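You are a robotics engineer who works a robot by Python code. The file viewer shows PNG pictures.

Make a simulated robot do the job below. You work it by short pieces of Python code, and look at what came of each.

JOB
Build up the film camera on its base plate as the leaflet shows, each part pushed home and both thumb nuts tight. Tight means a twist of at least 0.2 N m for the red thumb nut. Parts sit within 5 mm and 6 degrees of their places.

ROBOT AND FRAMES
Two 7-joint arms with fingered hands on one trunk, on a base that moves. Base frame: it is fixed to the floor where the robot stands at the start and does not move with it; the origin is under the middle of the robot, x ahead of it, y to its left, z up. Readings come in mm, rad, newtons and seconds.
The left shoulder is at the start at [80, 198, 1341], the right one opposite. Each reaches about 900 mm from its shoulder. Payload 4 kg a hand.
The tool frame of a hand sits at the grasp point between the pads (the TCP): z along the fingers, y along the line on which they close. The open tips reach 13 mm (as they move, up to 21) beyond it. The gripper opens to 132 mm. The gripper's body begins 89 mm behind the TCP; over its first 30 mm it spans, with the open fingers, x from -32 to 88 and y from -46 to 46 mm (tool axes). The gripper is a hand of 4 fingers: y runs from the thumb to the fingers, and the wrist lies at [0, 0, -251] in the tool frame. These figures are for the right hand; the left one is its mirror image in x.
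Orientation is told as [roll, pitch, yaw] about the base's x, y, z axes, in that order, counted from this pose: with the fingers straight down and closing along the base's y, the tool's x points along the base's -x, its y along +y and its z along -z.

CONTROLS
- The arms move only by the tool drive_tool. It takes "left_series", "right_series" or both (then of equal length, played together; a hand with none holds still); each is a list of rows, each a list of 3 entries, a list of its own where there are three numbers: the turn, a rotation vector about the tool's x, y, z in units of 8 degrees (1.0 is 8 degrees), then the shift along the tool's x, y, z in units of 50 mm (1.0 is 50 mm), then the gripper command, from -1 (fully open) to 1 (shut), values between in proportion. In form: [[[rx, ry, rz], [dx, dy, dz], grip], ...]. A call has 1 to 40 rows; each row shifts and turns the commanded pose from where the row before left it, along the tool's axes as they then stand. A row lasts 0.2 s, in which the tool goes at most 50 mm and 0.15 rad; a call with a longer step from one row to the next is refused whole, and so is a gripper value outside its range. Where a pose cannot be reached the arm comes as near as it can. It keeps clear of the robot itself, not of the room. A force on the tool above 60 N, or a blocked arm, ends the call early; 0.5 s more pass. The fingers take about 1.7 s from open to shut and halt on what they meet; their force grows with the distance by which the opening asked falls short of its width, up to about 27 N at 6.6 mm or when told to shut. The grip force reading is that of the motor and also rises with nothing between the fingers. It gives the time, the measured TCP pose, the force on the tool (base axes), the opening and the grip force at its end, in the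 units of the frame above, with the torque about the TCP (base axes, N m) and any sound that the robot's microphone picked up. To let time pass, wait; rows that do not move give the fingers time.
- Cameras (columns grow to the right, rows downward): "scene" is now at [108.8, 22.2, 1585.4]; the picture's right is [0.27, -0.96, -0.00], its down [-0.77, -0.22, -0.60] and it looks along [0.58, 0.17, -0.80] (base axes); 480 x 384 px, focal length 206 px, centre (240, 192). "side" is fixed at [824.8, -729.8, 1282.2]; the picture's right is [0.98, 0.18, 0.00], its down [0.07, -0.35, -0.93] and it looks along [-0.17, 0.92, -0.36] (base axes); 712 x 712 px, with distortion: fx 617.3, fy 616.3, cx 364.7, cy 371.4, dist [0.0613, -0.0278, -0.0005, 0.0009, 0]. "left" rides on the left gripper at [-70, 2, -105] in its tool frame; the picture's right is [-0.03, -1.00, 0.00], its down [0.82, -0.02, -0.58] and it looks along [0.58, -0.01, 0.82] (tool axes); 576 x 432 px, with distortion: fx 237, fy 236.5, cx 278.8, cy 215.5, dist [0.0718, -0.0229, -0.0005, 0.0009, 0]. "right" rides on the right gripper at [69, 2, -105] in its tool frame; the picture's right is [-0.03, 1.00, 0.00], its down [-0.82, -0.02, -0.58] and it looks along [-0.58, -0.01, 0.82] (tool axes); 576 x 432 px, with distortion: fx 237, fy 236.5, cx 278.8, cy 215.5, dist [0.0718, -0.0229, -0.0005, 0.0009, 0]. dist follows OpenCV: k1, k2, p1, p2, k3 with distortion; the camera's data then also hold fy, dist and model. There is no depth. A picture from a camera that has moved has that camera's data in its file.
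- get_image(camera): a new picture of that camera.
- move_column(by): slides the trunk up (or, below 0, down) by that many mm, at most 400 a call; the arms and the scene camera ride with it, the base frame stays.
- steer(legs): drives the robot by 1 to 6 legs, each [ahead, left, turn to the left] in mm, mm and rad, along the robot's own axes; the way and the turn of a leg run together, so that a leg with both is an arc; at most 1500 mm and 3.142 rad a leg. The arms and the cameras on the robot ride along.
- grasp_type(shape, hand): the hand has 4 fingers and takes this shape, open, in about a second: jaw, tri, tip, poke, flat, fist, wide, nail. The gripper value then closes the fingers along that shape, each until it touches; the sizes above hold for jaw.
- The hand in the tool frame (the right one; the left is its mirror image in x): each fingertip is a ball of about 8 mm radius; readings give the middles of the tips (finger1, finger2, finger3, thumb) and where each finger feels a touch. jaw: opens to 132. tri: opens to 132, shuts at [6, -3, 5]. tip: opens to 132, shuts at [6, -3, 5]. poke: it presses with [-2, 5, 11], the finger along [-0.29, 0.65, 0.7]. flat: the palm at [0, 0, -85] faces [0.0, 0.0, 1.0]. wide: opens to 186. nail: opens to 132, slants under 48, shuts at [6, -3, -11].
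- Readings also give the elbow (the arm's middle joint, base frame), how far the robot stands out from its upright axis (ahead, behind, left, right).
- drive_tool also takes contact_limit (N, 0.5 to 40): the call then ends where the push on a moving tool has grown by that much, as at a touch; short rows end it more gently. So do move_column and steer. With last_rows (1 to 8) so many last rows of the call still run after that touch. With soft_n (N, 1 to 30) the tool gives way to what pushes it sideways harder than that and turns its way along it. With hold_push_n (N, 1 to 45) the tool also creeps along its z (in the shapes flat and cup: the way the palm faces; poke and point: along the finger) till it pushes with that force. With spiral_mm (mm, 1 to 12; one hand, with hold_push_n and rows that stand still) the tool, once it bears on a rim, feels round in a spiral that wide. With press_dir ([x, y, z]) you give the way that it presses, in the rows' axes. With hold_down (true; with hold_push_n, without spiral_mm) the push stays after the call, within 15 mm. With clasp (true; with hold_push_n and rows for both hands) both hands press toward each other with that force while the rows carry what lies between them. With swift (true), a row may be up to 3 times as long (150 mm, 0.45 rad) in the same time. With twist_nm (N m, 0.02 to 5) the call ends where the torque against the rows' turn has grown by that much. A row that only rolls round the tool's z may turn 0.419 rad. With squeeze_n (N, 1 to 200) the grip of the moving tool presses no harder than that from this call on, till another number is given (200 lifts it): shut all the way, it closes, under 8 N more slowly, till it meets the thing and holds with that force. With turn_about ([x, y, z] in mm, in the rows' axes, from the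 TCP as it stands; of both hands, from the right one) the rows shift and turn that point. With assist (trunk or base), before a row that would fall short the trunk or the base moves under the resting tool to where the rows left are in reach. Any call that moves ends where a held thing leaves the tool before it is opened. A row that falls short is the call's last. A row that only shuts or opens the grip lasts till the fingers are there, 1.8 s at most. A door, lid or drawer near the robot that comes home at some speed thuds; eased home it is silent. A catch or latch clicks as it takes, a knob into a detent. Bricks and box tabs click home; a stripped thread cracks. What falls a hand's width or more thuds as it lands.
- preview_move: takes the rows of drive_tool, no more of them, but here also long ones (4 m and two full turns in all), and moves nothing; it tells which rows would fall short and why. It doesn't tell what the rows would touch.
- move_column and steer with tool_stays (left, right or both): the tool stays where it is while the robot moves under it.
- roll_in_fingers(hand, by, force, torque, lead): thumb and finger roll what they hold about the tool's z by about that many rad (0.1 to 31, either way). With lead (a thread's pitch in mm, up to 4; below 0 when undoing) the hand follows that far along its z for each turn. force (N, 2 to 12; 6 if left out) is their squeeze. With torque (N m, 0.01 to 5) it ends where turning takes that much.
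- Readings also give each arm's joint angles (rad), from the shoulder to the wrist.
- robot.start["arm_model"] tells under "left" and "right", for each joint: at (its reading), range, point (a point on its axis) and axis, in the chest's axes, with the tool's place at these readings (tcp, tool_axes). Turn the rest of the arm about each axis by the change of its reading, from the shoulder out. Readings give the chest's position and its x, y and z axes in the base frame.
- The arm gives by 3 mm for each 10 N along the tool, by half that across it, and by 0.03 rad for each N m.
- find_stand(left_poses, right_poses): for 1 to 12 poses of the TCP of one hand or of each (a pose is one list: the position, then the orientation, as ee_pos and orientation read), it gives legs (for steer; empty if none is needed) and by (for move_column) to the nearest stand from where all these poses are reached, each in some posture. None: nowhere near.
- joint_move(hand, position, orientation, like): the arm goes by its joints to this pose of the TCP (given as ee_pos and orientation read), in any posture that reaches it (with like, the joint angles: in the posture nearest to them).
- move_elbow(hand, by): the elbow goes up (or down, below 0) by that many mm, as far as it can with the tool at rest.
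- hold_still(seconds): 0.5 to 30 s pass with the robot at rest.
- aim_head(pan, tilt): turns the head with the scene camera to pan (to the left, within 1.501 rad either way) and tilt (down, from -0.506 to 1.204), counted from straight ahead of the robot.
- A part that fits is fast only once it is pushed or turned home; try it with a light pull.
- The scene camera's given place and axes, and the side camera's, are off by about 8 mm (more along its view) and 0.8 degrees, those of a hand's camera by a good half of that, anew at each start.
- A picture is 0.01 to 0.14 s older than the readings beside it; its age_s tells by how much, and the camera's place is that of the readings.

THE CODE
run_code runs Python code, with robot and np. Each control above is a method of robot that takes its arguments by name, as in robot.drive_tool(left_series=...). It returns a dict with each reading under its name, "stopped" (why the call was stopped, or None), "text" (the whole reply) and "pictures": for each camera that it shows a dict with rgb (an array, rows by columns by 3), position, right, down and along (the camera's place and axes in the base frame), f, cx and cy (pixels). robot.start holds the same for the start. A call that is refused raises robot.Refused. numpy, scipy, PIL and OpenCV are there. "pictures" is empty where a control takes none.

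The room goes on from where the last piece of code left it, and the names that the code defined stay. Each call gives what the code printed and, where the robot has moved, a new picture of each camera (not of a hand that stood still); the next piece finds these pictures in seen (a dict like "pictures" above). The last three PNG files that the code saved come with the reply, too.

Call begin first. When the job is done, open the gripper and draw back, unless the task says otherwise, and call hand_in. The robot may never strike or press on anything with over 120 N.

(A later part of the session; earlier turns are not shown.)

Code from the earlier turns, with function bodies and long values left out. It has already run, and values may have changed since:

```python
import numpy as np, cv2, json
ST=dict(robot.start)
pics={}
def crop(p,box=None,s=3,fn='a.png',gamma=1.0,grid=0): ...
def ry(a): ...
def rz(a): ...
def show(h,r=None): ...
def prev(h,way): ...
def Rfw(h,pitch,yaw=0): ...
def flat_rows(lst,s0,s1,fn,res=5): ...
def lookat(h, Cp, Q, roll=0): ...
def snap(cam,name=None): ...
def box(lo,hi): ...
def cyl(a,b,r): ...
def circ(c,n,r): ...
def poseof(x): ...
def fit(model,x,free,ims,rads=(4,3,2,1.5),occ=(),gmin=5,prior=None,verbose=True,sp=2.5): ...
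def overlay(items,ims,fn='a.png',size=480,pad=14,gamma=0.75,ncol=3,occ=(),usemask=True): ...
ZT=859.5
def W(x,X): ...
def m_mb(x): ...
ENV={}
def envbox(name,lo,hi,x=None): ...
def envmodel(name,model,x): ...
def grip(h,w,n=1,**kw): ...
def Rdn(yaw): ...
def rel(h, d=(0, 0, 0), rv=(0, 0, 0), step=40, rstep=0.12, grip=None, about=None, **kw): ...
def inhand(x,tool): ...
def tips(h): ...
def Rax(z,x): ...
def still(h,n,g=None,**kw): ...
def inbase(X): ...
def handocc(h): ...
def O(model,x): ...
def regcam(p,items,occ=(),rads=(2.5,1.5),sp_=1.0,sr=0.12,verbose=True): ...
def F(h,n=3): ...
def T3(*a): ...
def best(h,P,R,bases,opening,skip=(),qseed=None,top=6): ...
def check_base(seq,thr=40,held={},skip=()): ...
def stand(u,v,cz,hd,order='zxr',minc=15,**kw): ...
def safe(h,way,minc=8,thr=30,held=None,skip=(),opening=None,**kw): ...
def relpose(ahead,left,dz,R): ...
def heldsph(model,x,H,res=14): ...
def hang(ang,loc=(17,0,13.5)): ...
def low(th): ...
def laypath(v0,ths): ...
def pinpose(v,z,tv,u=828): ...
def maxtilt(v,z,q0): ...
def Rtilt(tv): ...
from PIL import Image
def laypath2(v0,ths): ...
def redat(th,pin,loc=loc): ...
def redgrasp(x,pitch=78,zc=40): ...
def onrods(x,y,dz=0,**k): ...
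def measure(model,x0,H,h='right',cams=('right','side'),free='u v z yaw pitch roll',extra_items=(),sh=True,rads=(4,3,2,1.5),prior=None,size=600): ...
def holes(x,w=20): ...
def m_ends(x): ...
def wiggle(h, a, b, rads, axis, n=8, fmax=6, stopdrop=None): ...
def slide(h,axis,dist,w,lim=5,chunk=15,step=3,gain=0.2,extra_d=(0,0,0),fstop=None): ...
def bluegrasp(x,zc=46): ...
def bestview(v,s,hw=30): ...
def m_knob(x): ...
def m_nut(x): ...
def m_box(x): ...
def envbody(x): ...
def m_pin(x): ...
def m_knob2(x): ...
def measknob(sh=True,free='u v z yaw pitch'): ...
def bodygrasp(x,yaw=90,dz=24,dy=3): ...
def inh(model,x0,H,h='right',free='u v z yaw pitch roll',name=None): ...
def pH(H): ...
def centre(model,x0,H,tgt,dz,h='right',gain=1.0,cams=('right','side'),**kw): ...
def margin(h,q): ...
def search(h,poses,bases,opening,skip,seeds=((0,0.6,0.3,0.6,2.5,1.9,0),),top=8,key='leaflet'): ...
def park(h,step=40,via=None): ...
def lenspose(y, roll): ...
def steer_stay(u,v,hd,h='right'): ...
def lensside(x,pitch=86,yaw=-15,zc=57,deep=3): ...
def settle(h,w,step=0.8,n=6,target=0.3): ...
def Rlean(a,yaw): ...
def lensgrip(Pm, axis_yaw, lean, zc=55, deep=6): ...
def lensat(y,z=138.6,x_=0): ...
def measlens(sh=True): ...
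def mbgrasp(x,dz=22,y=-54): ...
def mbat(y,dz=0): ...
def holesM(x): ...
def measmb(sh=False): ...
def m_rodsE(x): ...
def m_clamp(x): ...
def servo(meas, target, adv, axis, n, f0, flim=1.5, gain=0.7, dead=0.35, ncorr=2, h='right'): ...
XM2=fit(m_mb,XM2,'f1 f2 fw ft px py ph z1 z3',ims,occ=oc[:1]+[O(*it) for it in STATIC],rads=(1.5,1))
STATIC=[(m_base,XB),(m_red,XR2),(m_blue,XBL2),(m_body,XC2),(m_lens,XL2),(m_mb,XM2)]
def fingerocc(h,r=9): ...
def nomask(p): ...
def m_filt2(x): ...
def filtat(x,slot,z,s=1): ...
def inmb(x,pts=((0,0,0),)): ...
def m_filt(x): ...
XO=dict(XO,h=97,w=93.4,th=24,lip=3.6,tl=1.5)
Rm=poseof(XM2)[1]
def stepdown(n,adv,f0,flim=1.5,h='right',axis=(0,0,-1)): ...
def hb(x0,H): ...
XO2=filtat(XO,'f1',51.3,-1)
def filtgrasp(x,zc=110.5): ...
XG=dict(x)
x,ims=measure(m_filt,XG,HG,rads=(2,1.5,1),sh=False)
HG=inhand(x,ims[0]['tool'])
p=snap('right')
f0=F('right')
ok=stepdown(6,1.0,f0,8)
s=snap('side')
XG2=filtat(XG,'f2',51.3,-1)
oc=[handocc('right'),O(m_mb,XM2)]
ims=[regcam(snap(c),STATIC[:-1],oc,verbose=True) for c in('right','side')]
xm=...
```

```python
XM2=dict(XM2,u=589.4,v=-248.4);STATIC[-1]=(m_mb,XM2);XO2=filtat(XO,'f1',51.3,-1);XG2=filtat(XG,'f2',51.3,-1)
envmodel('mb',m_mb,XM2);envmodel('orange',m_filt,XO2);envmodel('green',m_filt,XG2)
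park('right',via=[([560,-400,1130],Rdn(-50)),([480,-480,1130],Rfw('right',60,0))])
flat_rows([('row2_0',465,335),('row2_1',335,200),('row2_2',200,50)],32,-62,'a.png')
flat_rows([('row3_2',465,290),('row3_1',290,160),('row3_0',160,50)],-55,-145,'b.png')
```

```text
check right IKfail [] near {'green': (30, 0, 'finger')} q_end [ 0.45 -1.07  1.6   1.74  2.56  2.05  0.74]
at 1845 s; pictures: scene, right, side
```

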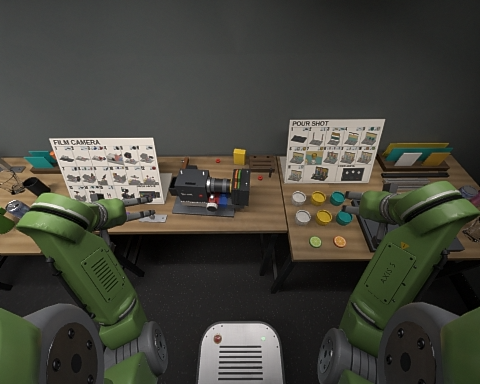

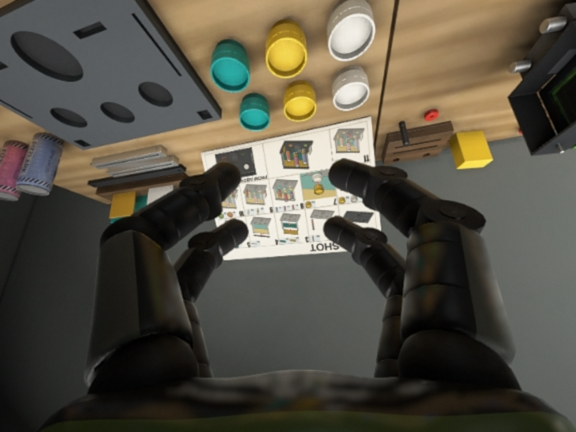

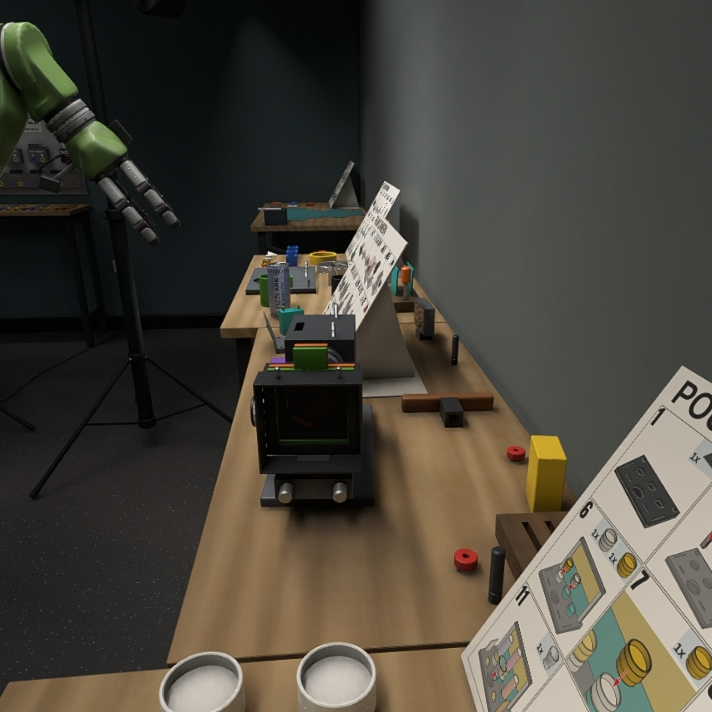

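```python
import os
print(os.getcwd(),Image.open('a.png').size,Image.open('b.png').size)
flat_rows([('row2_0',400,335),('row2_1',335,200),('row2_2',200,50)],32,-62,'c.png',res=4)
flat_rows([('row3_2',465,290),('row3_1',290,160),('row3_0',160,50)],-55,-145,'d.png',res=4)
```

```text
/workdir/runs/start0 (2075, 470) (2075, 450)
at 1845 s; pictures: c.png, d.png
```

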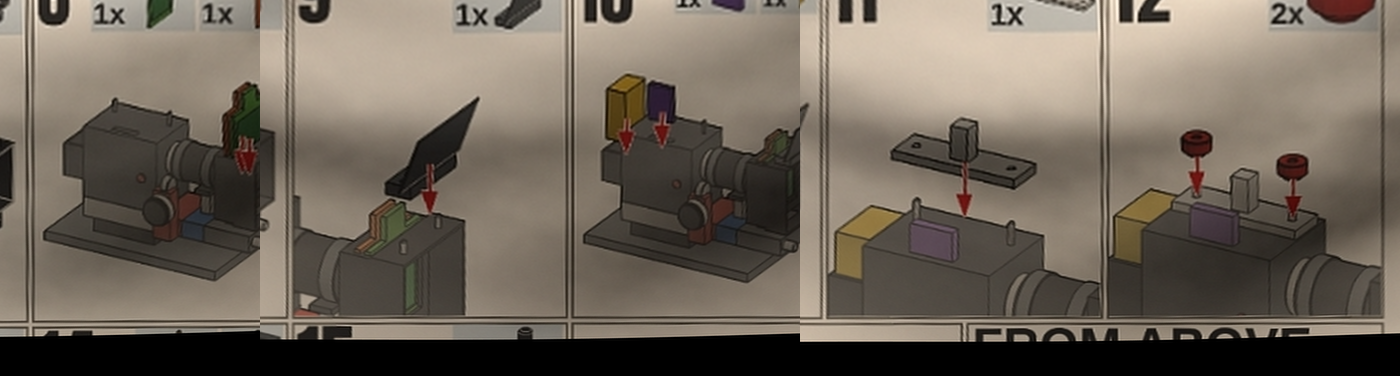

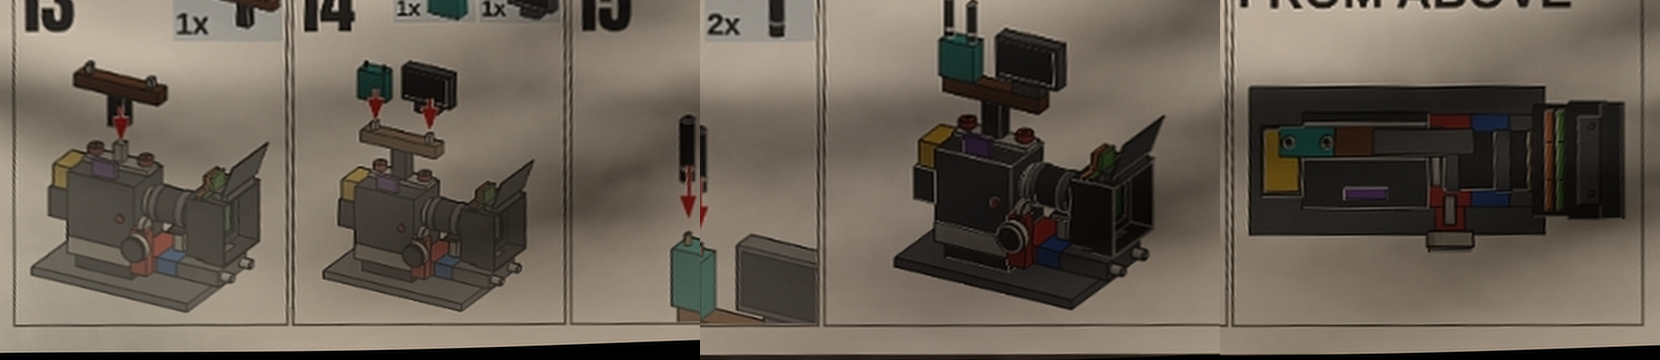

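```python
stand(-40,330,1430,0,'x')
grip('right',132,n=1,quiet=True)
Pv,Rv=lookat('right',[400,270,1060],[515,340,880],0)
safe('right',[(Pv,Rv)],step=35,quiet=True);still('right',2,quiet=True)
p=snap('right','FL0');crop(p,None,2,'a.png',gamma=0.7,grid=50)
```

```text
base check {}
stand (array([-45.65, 326.88,   0.  ]), np.float64(0.0)) 1427.3
check right IKfail [] near {} q_end [-0.33  0.02  0.83  0.94  2.48  2.21  0.73]
Traceback (most recent call last):
  File "code240", line 4, in <module>
    safe('right',[(Pv,Rv)],step=35,quiet=True);still('right',2,quiet=True)
    ~~~~^^^^^^^^^^^^^^^^^^^^^^^^^^^^^^^^^^^^^^
  File "code85", line 37, in safe
    return must(path(h,way,**kw))
  File "code41", line 4, in must
    if r is not None and r['stopped']: raise Stop(r['stopped'])
                                       ^^^^^^^^^^^^^^^^^^^^^^^^
Stop: stopped in row 2 (right hand): the arm was blocked (arm near the robot's body); the commanded pose is now the measured one
at 1852 s; pictures: scene, right, left, side
```

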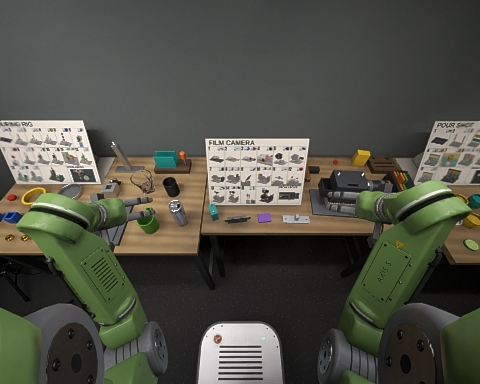

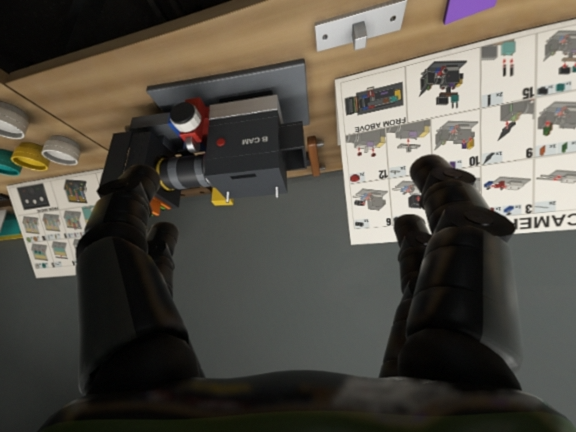

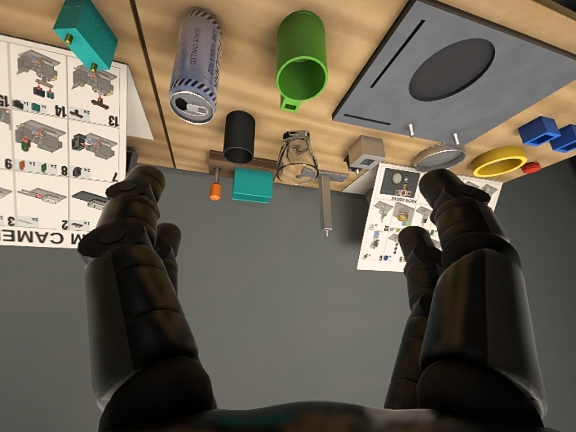

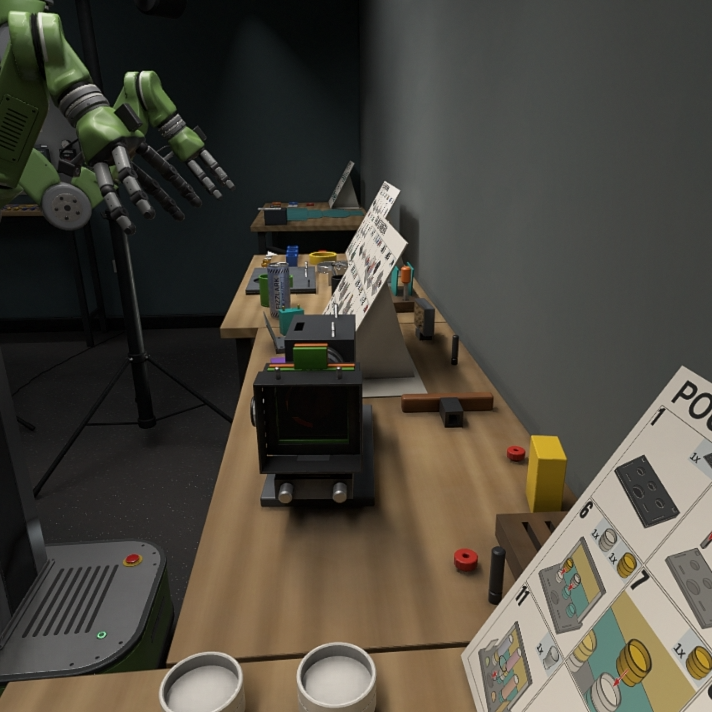

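```python
show('right'); print(ST['right_elbow'] if 'right_elbow' in ST else [k for k in ST])
print(Pv)
way=[([440,20,1100],Rfw('right',25,0)),(Pv,Rv)]
prev('right',way)
```

```text
right T-pos [ 380.31    0.03 1181.9 ] ori [ -0.4  -34.49 -13.75] F [ 0.21 -0.37 -0.2 ] M [0.01 0.01 0.01] open 130.4 gf 0.0 q [ 0.42 -0.75  1.29  1.91  2.37  2.35  0.58] 
[-0.4, 131.8, 1179.0]
[461.14 307.56 955.94]
every row is in reach
right fingertips at the last pose, as now bent (base frame): [[299.0, 468.0, 960.0], [327.0, 491.0, 960.0], [421.0, 378.0, 944.0], [393.0, 355.0, 943.0]]
at 1852 s; pictures: scene, side
```

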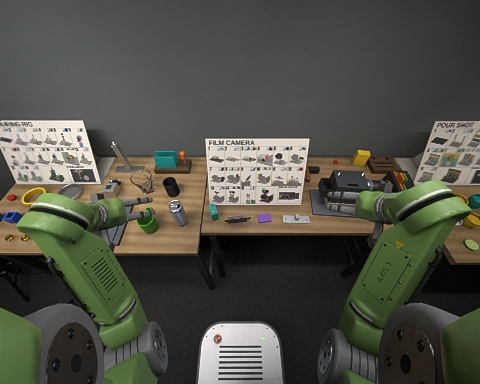

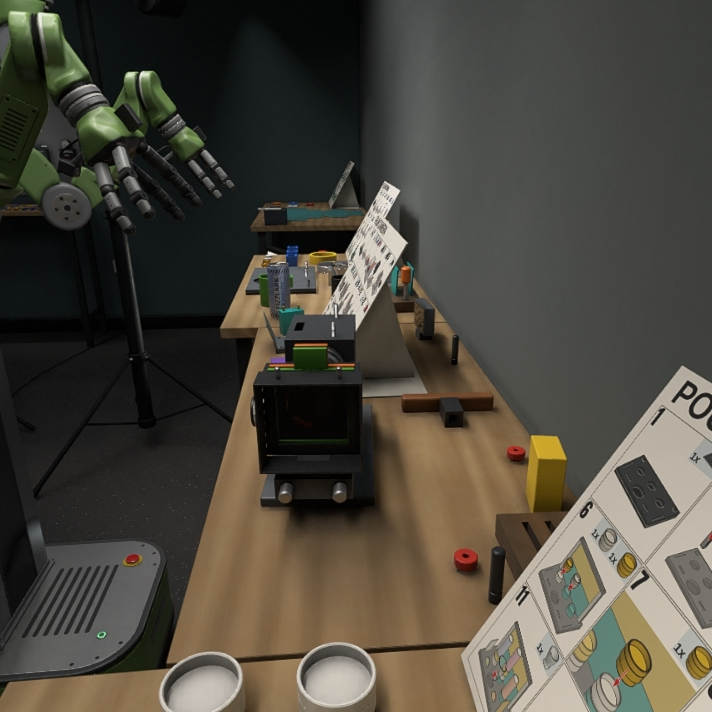

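```python
ENV['flag']=[];envbox('flag',[465,295,859],[540,405,950],dict(u=0,v=0,z=0))
ENV['tx']=[];envbox('tx',[490,420,859],[555,480,935],dict(u=0,v=0,z=0))
Pv,Rv=lookat('right',[400,270,1110],[515,340,880],0)
safe('right',[([440,20,1110],Rfw('right',25,0)),(Pv,Rv)],step=30,quiet=True);still('right',2,quiet=True)
p=snap('right','FL0');crop(p,None,2,'a.png',gamma=0.7,grid=50);print(ST['right_joint angles'])
```

```text
check right IKfail [] near {} q_end [-0.33  0.05  0.98  0.8   2.28  2.48  0.58]
[-0.335, 0.04, 0.979, 0.817, 2.262, 2.501, 0.564]
at 1856 s; pictures: scene, right, side, a.png
```

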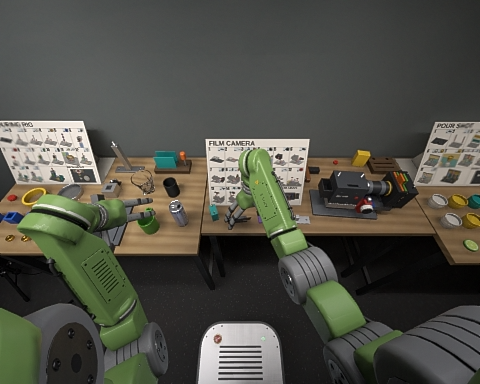

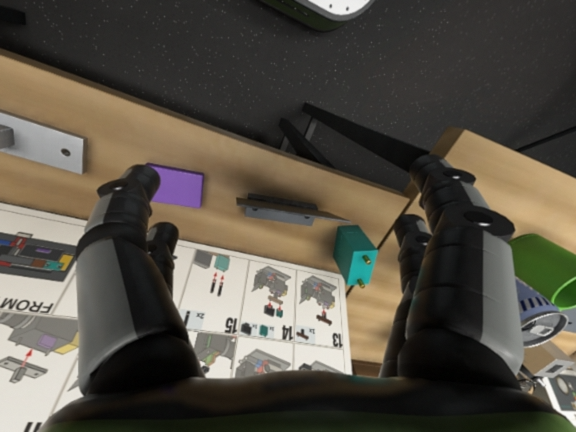

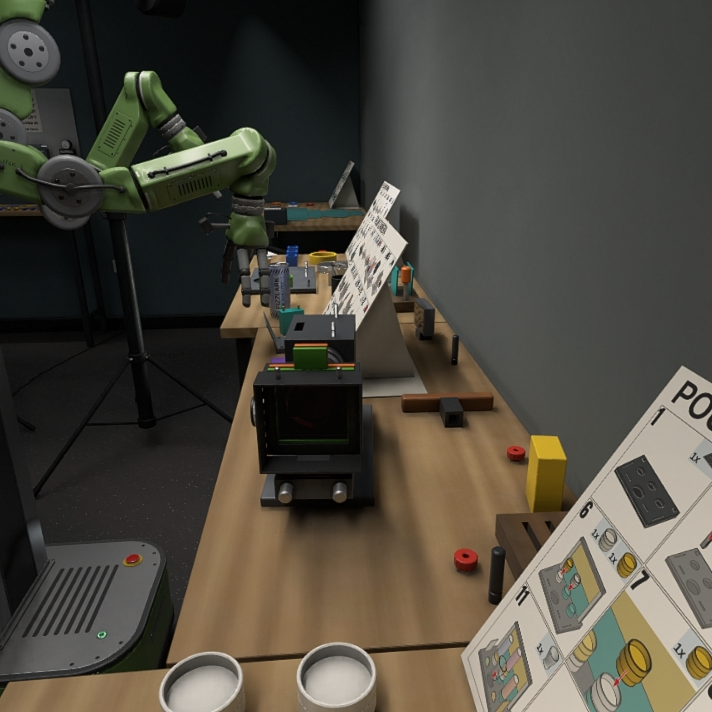

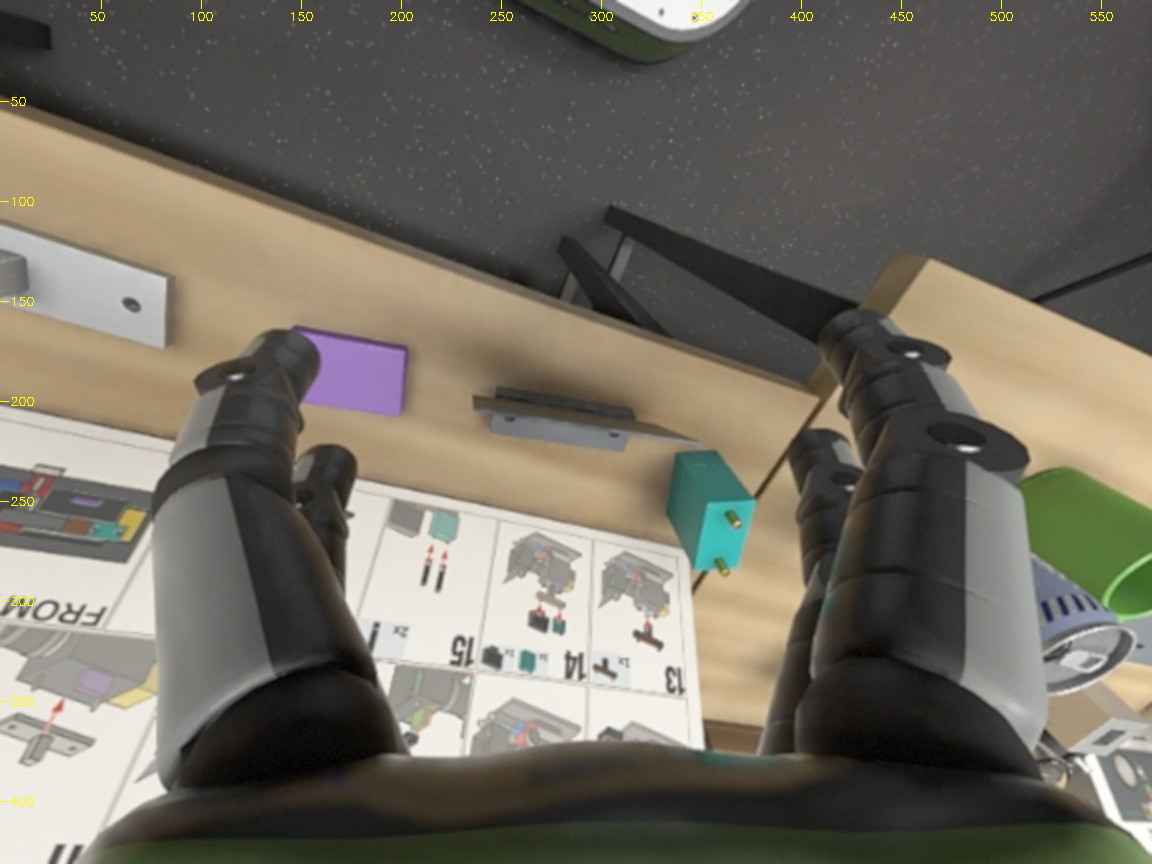

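```python
def look(name,P,R,h='right',via=(),step=30):
    safe(h,list(via)+[(np.array(P,float),R)],step=step,quiet=True);still(h,2,quiet=True);return snap(h,name)
look('FL1',[490,265,985],Rdn(90))
look('FL2',[505,350,1000],Rdn(165),via=[([490,300,1010],Rdn(120))])
look('FL3',[495,230,960],Rdn(150),via=[([490,280,1010],Rdn(150))])
Image.fromarray(np.vstack([np.hstack([crop(pics[n],(130,60,450,300),2.5 if 0 else 2,None,gamma=0.7,grid=20) for n in row]) for row in (('FL0','FL1'),('FL2','FL3'))])).save('a.png')
```

```text
check right IKfail [] near {} q_end [-0.29  0.02  1.06  0.68  2.37  2.2  -0.48]
check right IKfail [] near {} q_end [-0.44  0.24  1.04  0.41  2.44  2.08 -1.57]
check right IKfail [] near {'flag': (-4, 1, 'finger')} q_end [-0.21 -0.02  1.12  0.55  2.47  2.03 -1.5 ]
Traceback (most recent call last):
  File "code243", line 5, in <module>
    look('FL3',[495,230,960],Rdn(150),via=[([490,280,1010],Rdn(150))])
    ~~~~^^^^^^^^^^^^^^^^^^^^^^^^^^^^^^^^^^^^^^^^^^^^^^^^^^^^^^^^^^^^^^
  File "code243", line 2, in look
    safe(h,list(via)+[(np.array(P,float),R)],step=step,quiet=True);still(h,2,quiet=True);return snap(h,name)
    ~~~~^^^^^^^^^^^^^^^^^^^^^^^^^^^^^^^^^^^^^^^^^^^^^^^^^^^^^^^^^^
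  File "code85", line 36, in safe
    if f or min([v[0] for v in w.values()]+[99])<minc: raise Stop('check')
                                                       ^^^^^^^^^^^^^^^^^^^
Stop: check
at 1863 s; pictures: scene, right, side
```

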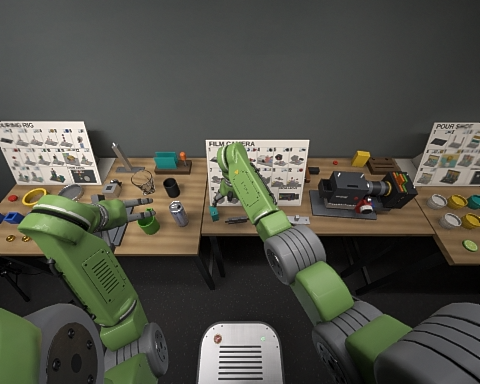

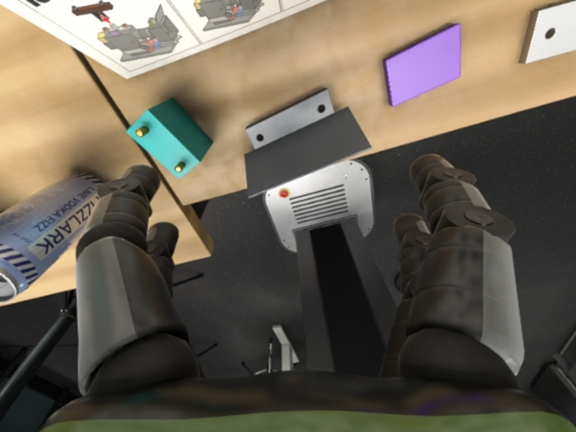

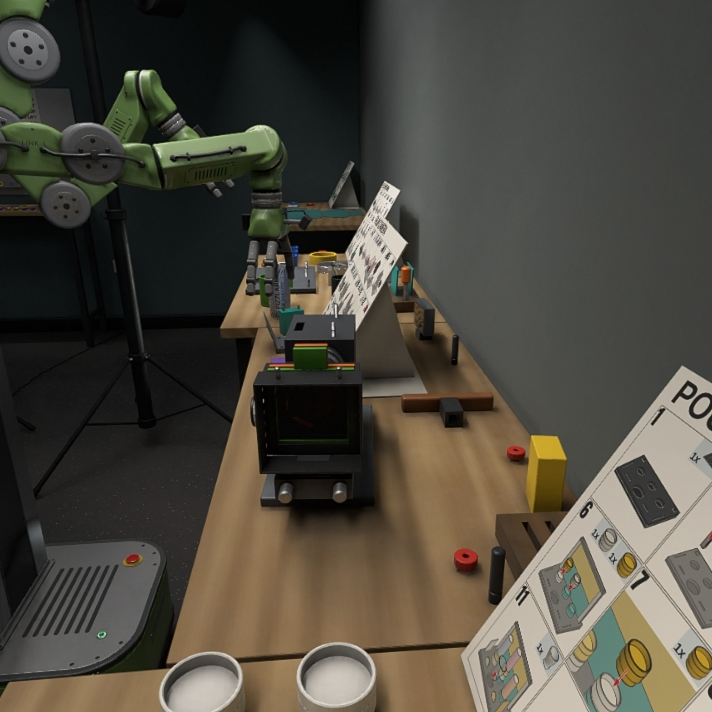

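```python
look('FL3',[485,225,950],rz(80)@ry(-20)@Rdn(0),via=[([490,270,1020],Rdn(110))])
crop(pics['FL0'],(220,170,390,300),6,'a.png',gamma=0.7,grid=10)
crop(pics['FL2'],(110,70,390,210),4,'b.png',gamma=0.7,grid=10)
Image.fromarray(np.hstack([crop(pics[n],(190,110,390,310),4,None,gamma=0.7,grid=10) for n in ('FL1','FL3')])).save('c.png')
```

```text
check right IKfail [] near {} q_end [-0.02 -0.12  0.95  0.89  2.82  2.   -0.42]
at 1867 s; pictures: scene, right, side, a.png, b.png, c.png
```

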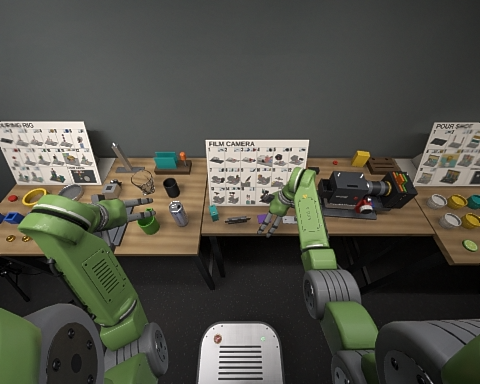

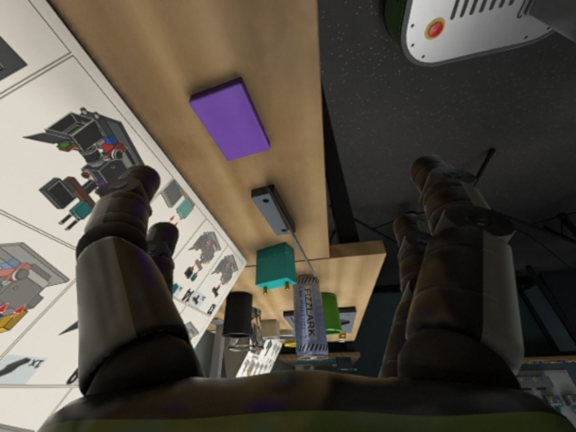

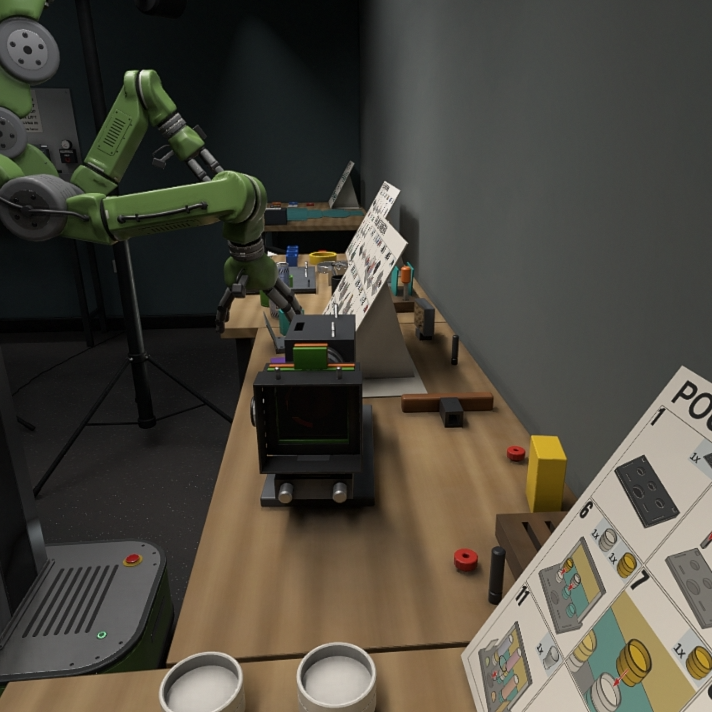

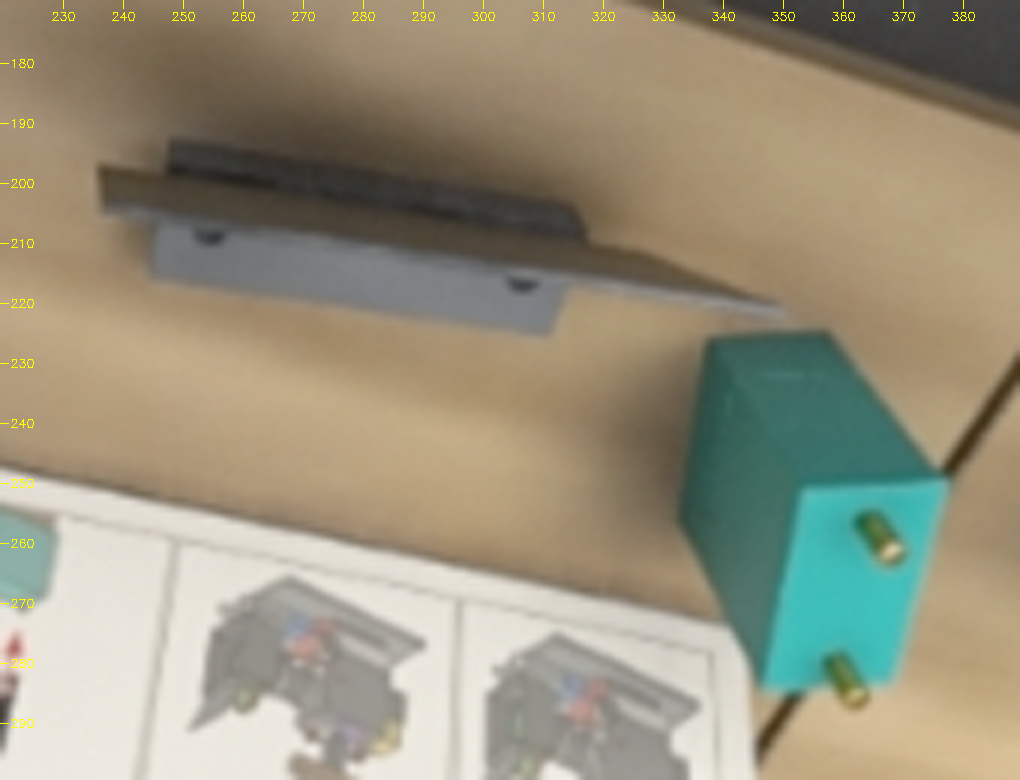

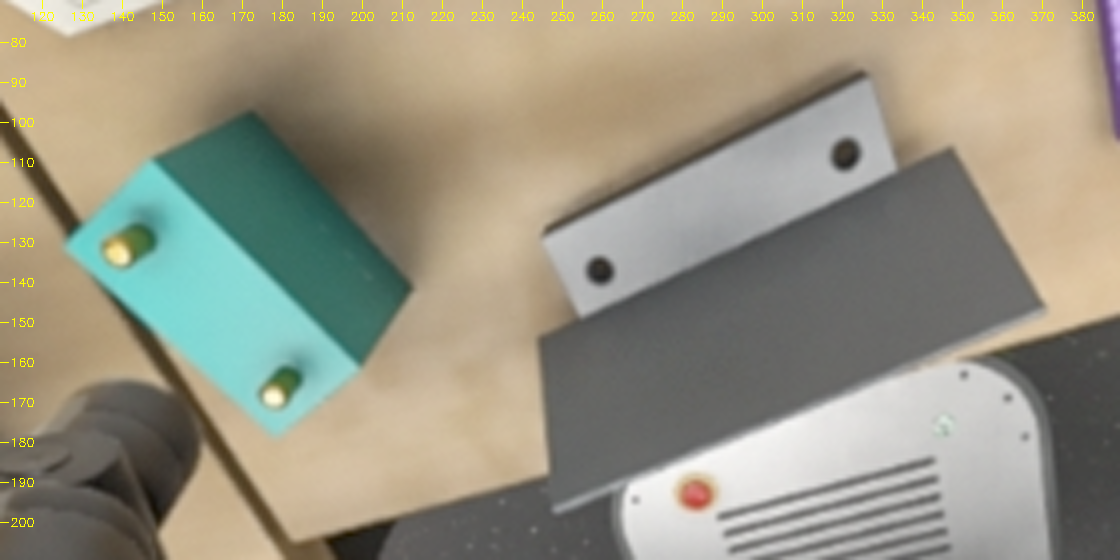

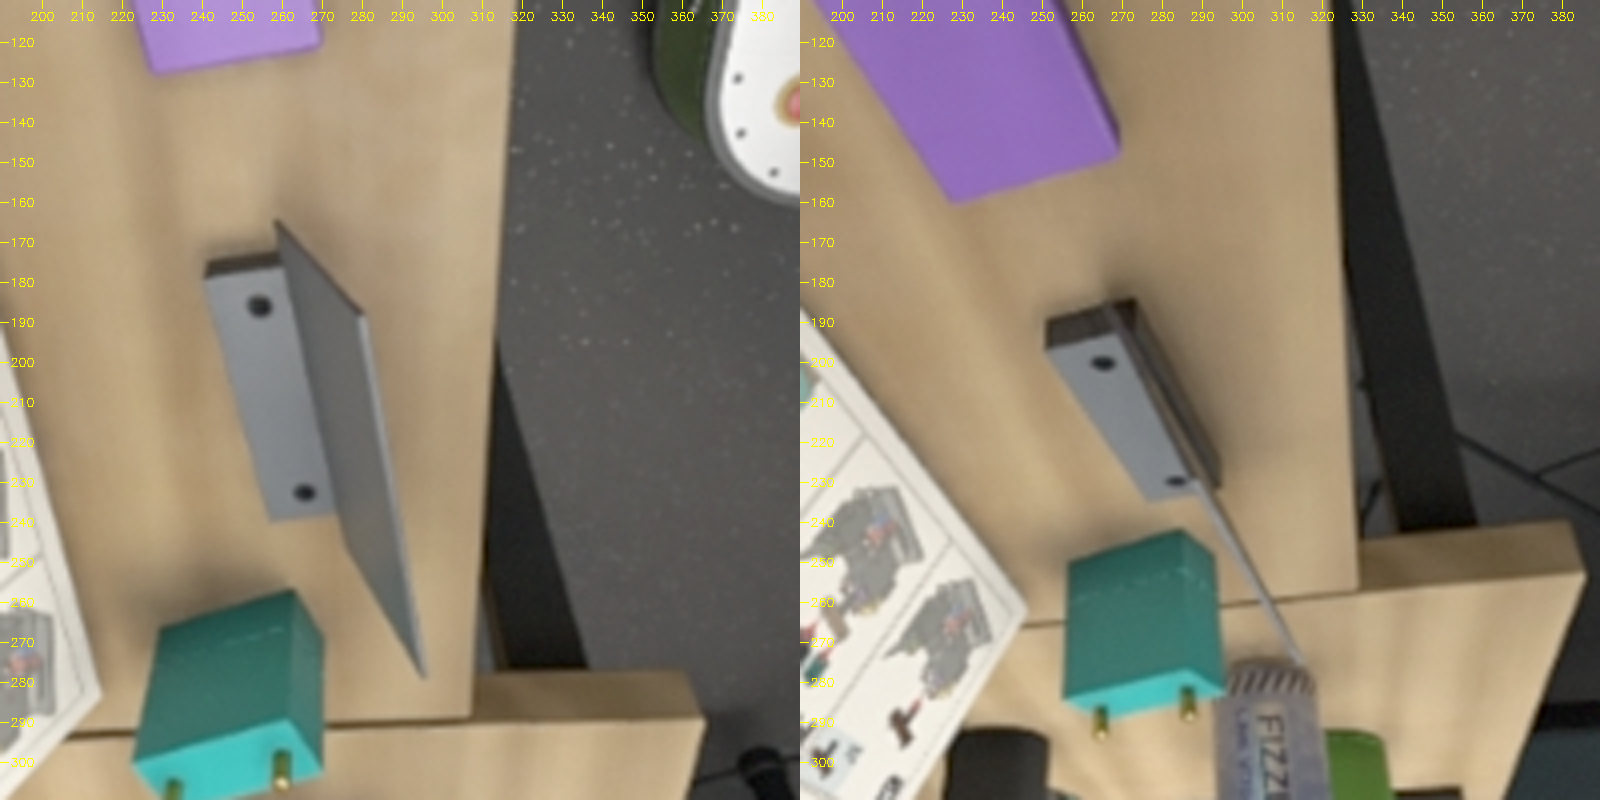

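```python
pts=dict(top0=[('FL0',236,204),('FL2',370.5,146.5),('FL1',280,188.5),('FL3',288.5,229.5)],top1=[('FL0',350,222),('FL2',247.7,197),('FL1',295.5,279),('FL3',315,275)],
bot0=[('FL0',236,197),('FL2',347,106.3),('FL1',258.5,164.5)],bot1=[('FL2',244,154),('FL1',275.5,246)],
b0=[('FL0',244.3,215.7),('FL2',326,89),('FL1',240.5,179),('FL3',250.7,197)],b1=[('FL0',311,225.3),('FL2',245,128.5),('FL1',257,239.7),('FL3',276.5,235)],
h0=[('FL0',254.3,208.5),('FL2',320.7,108),('FL1',254.2,186),('FL3',265,200)],h1=[('FL0',306.3,216.7),('FL2',259.3,137),('FL1',265.4,232.5),('FL3',283.3,229.7)],n0=[('FL0',247.5,193),('FL3',273.3,184)])
PT={}
for k,v in pts.items(): X,e=T3(*v);PT[k]=X;print(k,X,e)
```

```text
top0 [492.44 282.61 926.16] [0.3, 0.1, 0.4, 0.6]
top1 [478.41 391.54 926.1 ] [0.5, 0.5, 0.6, 0.7]
bot0 [512.59 285.48 869.63] [0.3, 0.2, 0.5]
bot1 [499.47 392.92 872.6 ] [0.3, 0.3]
b0 [532.51 301.21 869.48] [0.3, 0.5, 0.5, 0.2]
b1 [521.87 383.59 869.93] [0.4, 0.4, 0.4, 0.2]
h0 [519.04 308.92 870.46] [0.7, 0.5, 0.3, 0.6]
h1 [510.91 372.35 870.6 ] [0.8, 0.5, 0.4, 0.7]
n0 [507.56 297.45 859.65] [0.4, 0.4]
at 1867 s; pictures: none, as the robot has not moved
```

```python
def seg(a,b): return ('seg',np.array(a,float),np.array(b,float))
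def m_flag(x):
    a,b,h=x['a'],x['b'],x['h'];w=x['w'];an=np.radians(x['lean']);d=np.array([0,-np.sin(an),np.cos(an)]);n=np.array([0,np.cos(an),np.sin(an)])*x['t']/2
    B0=np.array([0,x['by'],h]);T0=B0+d*x['L'];e=np.array([w,0,0])
    pr=[box([-a,-b,0],[a,b,h]),circ([-x['hx'],0,h],[0,0,1],x['hr']),circ([x['hx'],0,h],[0,0,1],x['hr'])]
    pr+=[seg(T0-e+n,T0+e+n),seg(T0-e-n,T0+e-n),seg(B0-e,T0-e),seg(B0+e,T0+e),seg(B0-e+n,B0+e+n)]
    return pr
XF=dict(u=515,v=340.6,z=ZT,yaw=-82.7,a=41.5,b=12.5,h=10.7,w=54.7,lean=20,t=2,by=-9.3,L=60,hx=32,hr=3.5)
FLs=['FL0','FL1','FL2','FL3']
XF=fit(m_flag,XF,'u v yaw a b h w lean by L hx hr',FLs,rads=(2,1.5,1),prior=dict(a=2,b=2,h=2,w=2,lean=2,by=2,L=2,hx=1,hr=1))
overlay([(m_flag,XF)],FLs,size=600,ncol=2)
pts=dict(tA=[('FL0',353,251),('FL2',199.7,160.7),('FL1',261.5,289.3),('FL3',286,277)],tB=[('FL0',377.7,249),('FL2',178.5,178),('FL1',270.5,301.5),('FL3',296,283.7)],tC=[('FL0',346.5,284.7),('FL2',147.3,109.3),('FL1',222.5,300.5),('FL3',255,284)],
 p0=[('FL0',368,261),('FL2',177.7,168.3),('FL1',259.7,305),('FL3',286.7,287.7)],p1=[('FL0',362,285.5),('FL2',139,132.3),('FL3',264.7,292.5)],
 c0=[('FL2',390.5,105),('FL1',270,120.5),('FL3',269.5,148)],c1=[('FL2',386,60),('FL1',227.7,128),('FL3',227.7,160)],c2=[('FL2',459,26),('FL3',189.5,102)],c3=[('FL2',460.5,76),('FL3',241,82)])
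for k,v in pts.items(): X,e=T3(*v);PT[k]=X;print(k,X,e)
```

```text
u=514.4(0.1) v=340.5(0.1) yaw=-82.6(0.1) a=41.9(0.2) b=13.0(0.1) h=11.6(0.2) w=54.9(0.2) lean=19.8(0.2) by=-8.9(0.2) L=59.5(0.3) hx=32.0(0.2) hr=3.1(0.2) | n,med: [(248, 0.24), (237, 0.4), (256, 0.17), (275, 0.37)]
tA [517.31 422.48 913.36] [0.5, 0.5, 0.3, 0.2]
tB [507.52 448.63 913.17] [1.1, 0.5, 1.3, 1.1]
tC [565.39 440.46 913.18] [0.7, 0.6, 0.6, 0.7]
p0 [519.59 438.95 922.47] [0.4, 0.5, 0.8, 0.4]
p1 [553.48 450.92 922.78] [0.8, 0.4, 0.5]
c0 [499.78 245.97 865.9 ] [0.4, 0.5, 0.5]
c1 [537.94 250.15 868.17] [0.3, 0.5, 0.3]
c2 [543.33 196.08 868.62] [0.5, 0.5]
c3 [505.74 190.28 868.03] [0.4, 0.4]
at 1867 s; pictures: a.png
```

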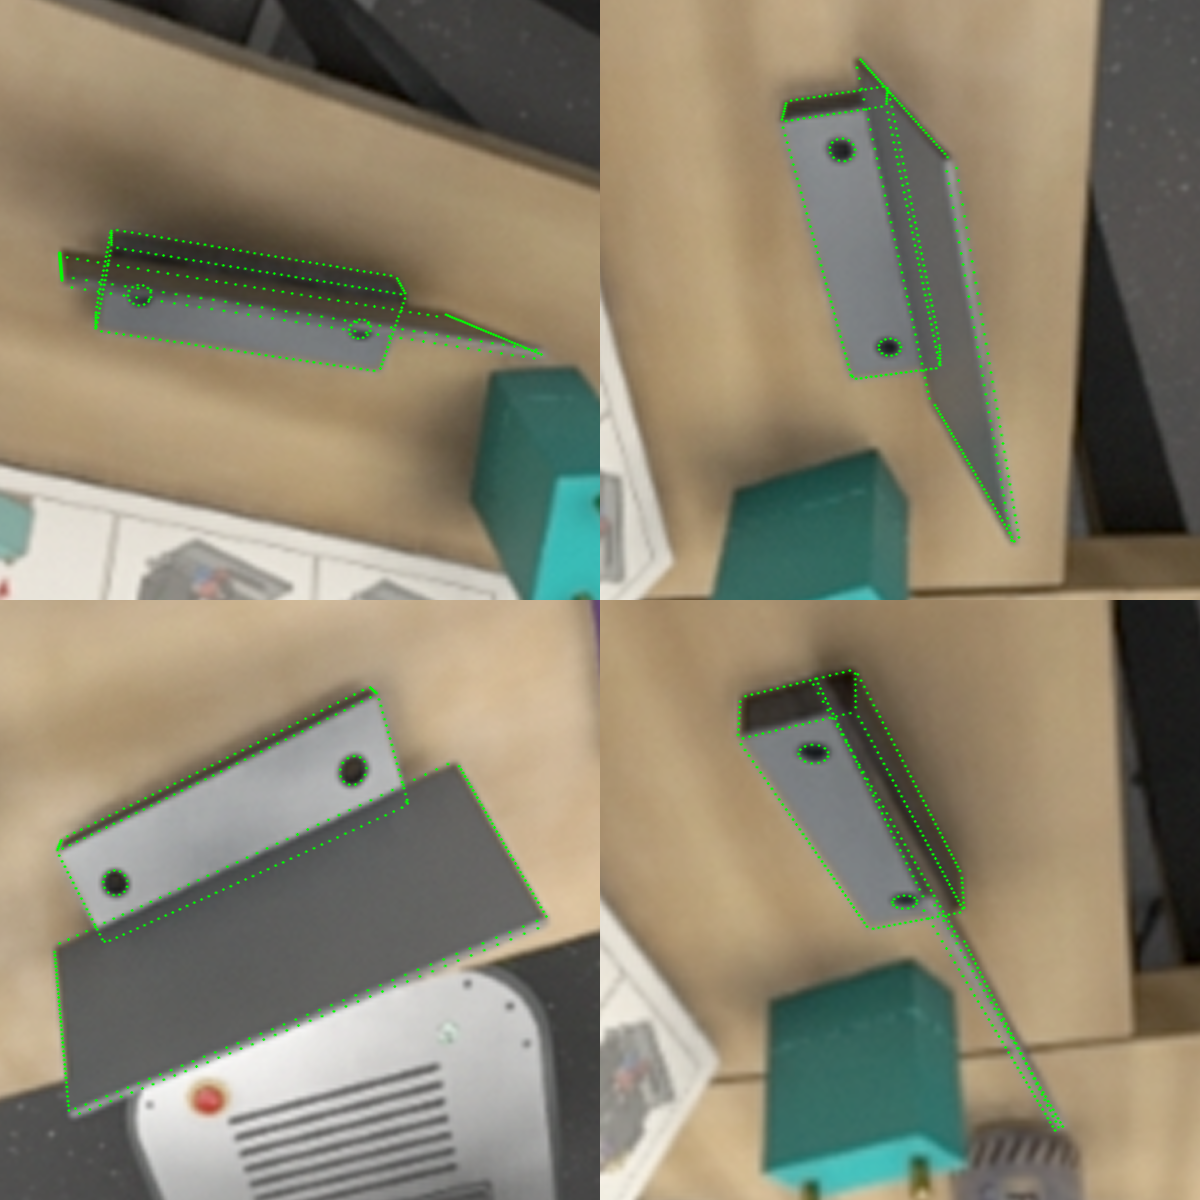

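```python
def m_tx(x): return [box([-x['a'],-x['b'],0],[x['a'],x['b'],x['h']])]+[cyl([s*x['px'],0,x['h']],[s*x['px'],0,x['h']+x['ph']],x['pr']) for s in(-1,1)]
c=(PT['tB']+PT['tC'])/2
XT=dict(u=c[0],v=c[1],z=ZT,yaw=20.3,a=25.6,b=14,h=53.8,px=18,ph=9.3,pr=2.5)
XT=fit(m_tx,XT,'u v yaw a b h px ph pr',FLs,rads=(2,1.5,1),prior=dict(a=2,b=2,h=2,px=1,ph=2,pr=1),occ=[O(m_flag,XF)])
c=(PT['c0']+PT['c1']+PT['c2']+PT['c3'])/4
XD=dict(u=c[0],v=c[1],z=ZT,yaw=6.3,a=19.2,b=27.5,h=8.5)
XD=fit(m_box,XD,'u v yaw a b h',FLs,rads=(2,1.5,1),prior=dict(a=2,b=2,h=2))
overlay([(m_tx,XT)],FLs,'a.png',size=400,ncol=4);overlay([(m_box,XD)],FLs,'b.png',size=400,ncol=4)
envmodel('tx',m_tx,XT);envmodel('card',m_box,XD)
def m_flagenv(x):
    an=np.radians(x['lean']);pr=[box([-x['a'],-x['b'],0],[x['a'],x['b'],x['h']])]
    for s in np.arange(0,x['L'],10):
        y0=x['by']-s*np.sin(an);y1=x['by']-(s+10)*np.sin(an);pr.append(box([-x['w'],y1-1,x['h']+s*np.cos(an)],[x['w'],y0+1,x['h']+(s+10)*np.cos(an)]))
    return pr
envmodel('flag',m_flagenv,XF)
def flaggrasp(x,sg=-1,s=32):
    Pm,Rm=poseof(x);an=np.radians(x['lean']);d=np.array([0,-np.sin(an),np.cos(an)])
    R=Rm@Rax(-d,[sg,0,0]);return W(x,np.array([0,x['by'],x['h']])+d*s)-R@[0,0,5],R
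def flagat(z): 
    p_=W(XM2,[0,XM2['py'],XM2['z3']+z]);return dict(XF,u=p_[0],v=p_[1],z=p_[2],yaw=XM2['yaw'],pitch=0,roll=0)
for sg in(-1,1):
    print(sg,flaggrasp(XF,sg)[0],flaggrasp(flagat(0),sg)[0])
    o=search('right',[flaggrasp(XF,sg)],[(-45,327,1427,0),(0,400,1400,0),(-45,400,1350,0)],30,('flag',),seeds=((0,0.2,0.8,0.9,2.5,2.0,0.74-1.5*sg),),top=3)
    o=search('right',[flaggrasp(flagat(z),sg) for z in(40,0)],[(u,v,1430,0) for u in(-60,-20,20) for v in(-300,-225,-150)],30,('mb',),seeds=((0,0.6,0.3,0.9,2.5,2.0,0.74-1.5*(sg+1)),),top=4)
```

```text
u=536.4(0.1) v=444.2(0.2) yaw=19.7(0.3) a=25.6(0.1) b=14.0(0.1) h=54.3(0.2) px=18.0(0.1) ph=10.6(0.3) pr=2.5(0.1) | n,med: [(192, 0.34), (201, 0.31), (180, 0.22), (188, 0.33)]
u=521.7(16.0) v=220.6(16.0) yaw=6.3(16.0) a=19.2(4.0) b=27.5(4.0) h=8.5(4.0) | n,med: []
-1 [493.05 337.73 905.87] [ 581.73 -348.88 1093.7 ]
(-45, 400, 1350, 0) {'table': 25} 0.3 [-0.32 -0.21  0.85  1.27  2.46  1.92  2.7 ] [-0.32 -0.21  0.85  1.27  2.46  1.92  2.7 ]
(0, 400, 1400, 0) {'table': 25} 0.18 [-0.36 -0.35  0.79  1.37  2.51  1.77  2.82] [-0.36 -0.35  0.79  1.37  2.51  1.77  2.82]
(-45, 327, 1427, 0) {'table': 25} 0.01 [-0.48 -0.    0.53  1.2   2.51  1.68  2.99] [-0.48 -0.    0.53  1.2   2.51  1.68  2.99]
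(-60, -300, 1430, 0) {'orange': 36, 'green': 28} 0.29 [-0.11  0.67  0.47  0.91  2.47  2.56  0.89] [-0.11  0.65  0.38  0.95  2.57  2.43  0.96]
(-60, -225, 1430, 0) {'orange': 36, 'green': 28} 0.2 [0.03 0.63 0.54 0.87 2.41 2.66 0.68] [0.03 0.62 0.43 0.94 2.51 2.52 0.77]
(-60, -150, 1430, 0) {'orange': 36, 'green': 28} 0.16 [0.16 0.65 0.57 0.8  2.38 2.7  0.51] [0.16 0.64 0.44 0.88 2.48 2.57 0.6 ]
(-20, -300, 1430, 0) {'orange': 36, 'green': 28} 0.11 [-0.12  0.46  0.65  1.02  2.32  2.75  0.76] [-0.12  0.47  0.49  1.11  2.44  2.61  0.87]
1 [493.05 337.73 905.87] [ 581.73 -348.88 1093.7 ]
(-45, 327, 1427, 0) {'table': 25} 0.33 [-0.48 -0.05  0.64  1.11  2.53  1.64 -0.13] [-0.48 -0.05  0.64  1.11  2.53  1.64 -0.13]
(0, 400, 1400, 0) {'table': 25} 0.35 [-0.36 -0.36  0.8   1.36  2.52  1.77 -0.32] [-0.36 -0.36  0.8   1.36  2.52  1.77 -0.32]
(-45, 400, 1350, 0) {'table': 25} 0.4 [-0.32 -0.22  0.87  1.26  2.46  1.91 -0.44] [-0.32 -0.22  0.87  1.26  2.46  1.91 -0.44]
(-60, -300, 1430, 0) {'orange': 36, 'green': 28} 0.29 [-0.11  0.66  0.49  0.9   2.48  2.56 -2.25] [-0.11  0.65  0.39  0.94  2.57  2.42 -2.18]
(-60, -225, 1430, 0) {'orange': 36, 'green': 28} 0.21 [ 0.03  0.62  0.56  0.86  2.42  2.65 -2.45] [ 0.03  0.62  0.44  0.93  2.52  2.51 -2.37]
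(-60, -150, 1430, 0) {'orange': 36, 'green': 28} 0.17 [ 0.16  0.64  0.58  0.79  2.38  2.69 -2.62] [ 0.16  0.64  0.45  0.87  2.48  2.56 -2.54]
(-20, -300, 1430, 0) {'orange': 36, 'green': 28} 0.12 [-0.12  0.46  0.67  1.01  2.33  2.74 -2.37] [-0.12  0.46  0.51  1.1   2.45  2.6  -2.27]
at 1867 s; pictures: a.png, b.png
```

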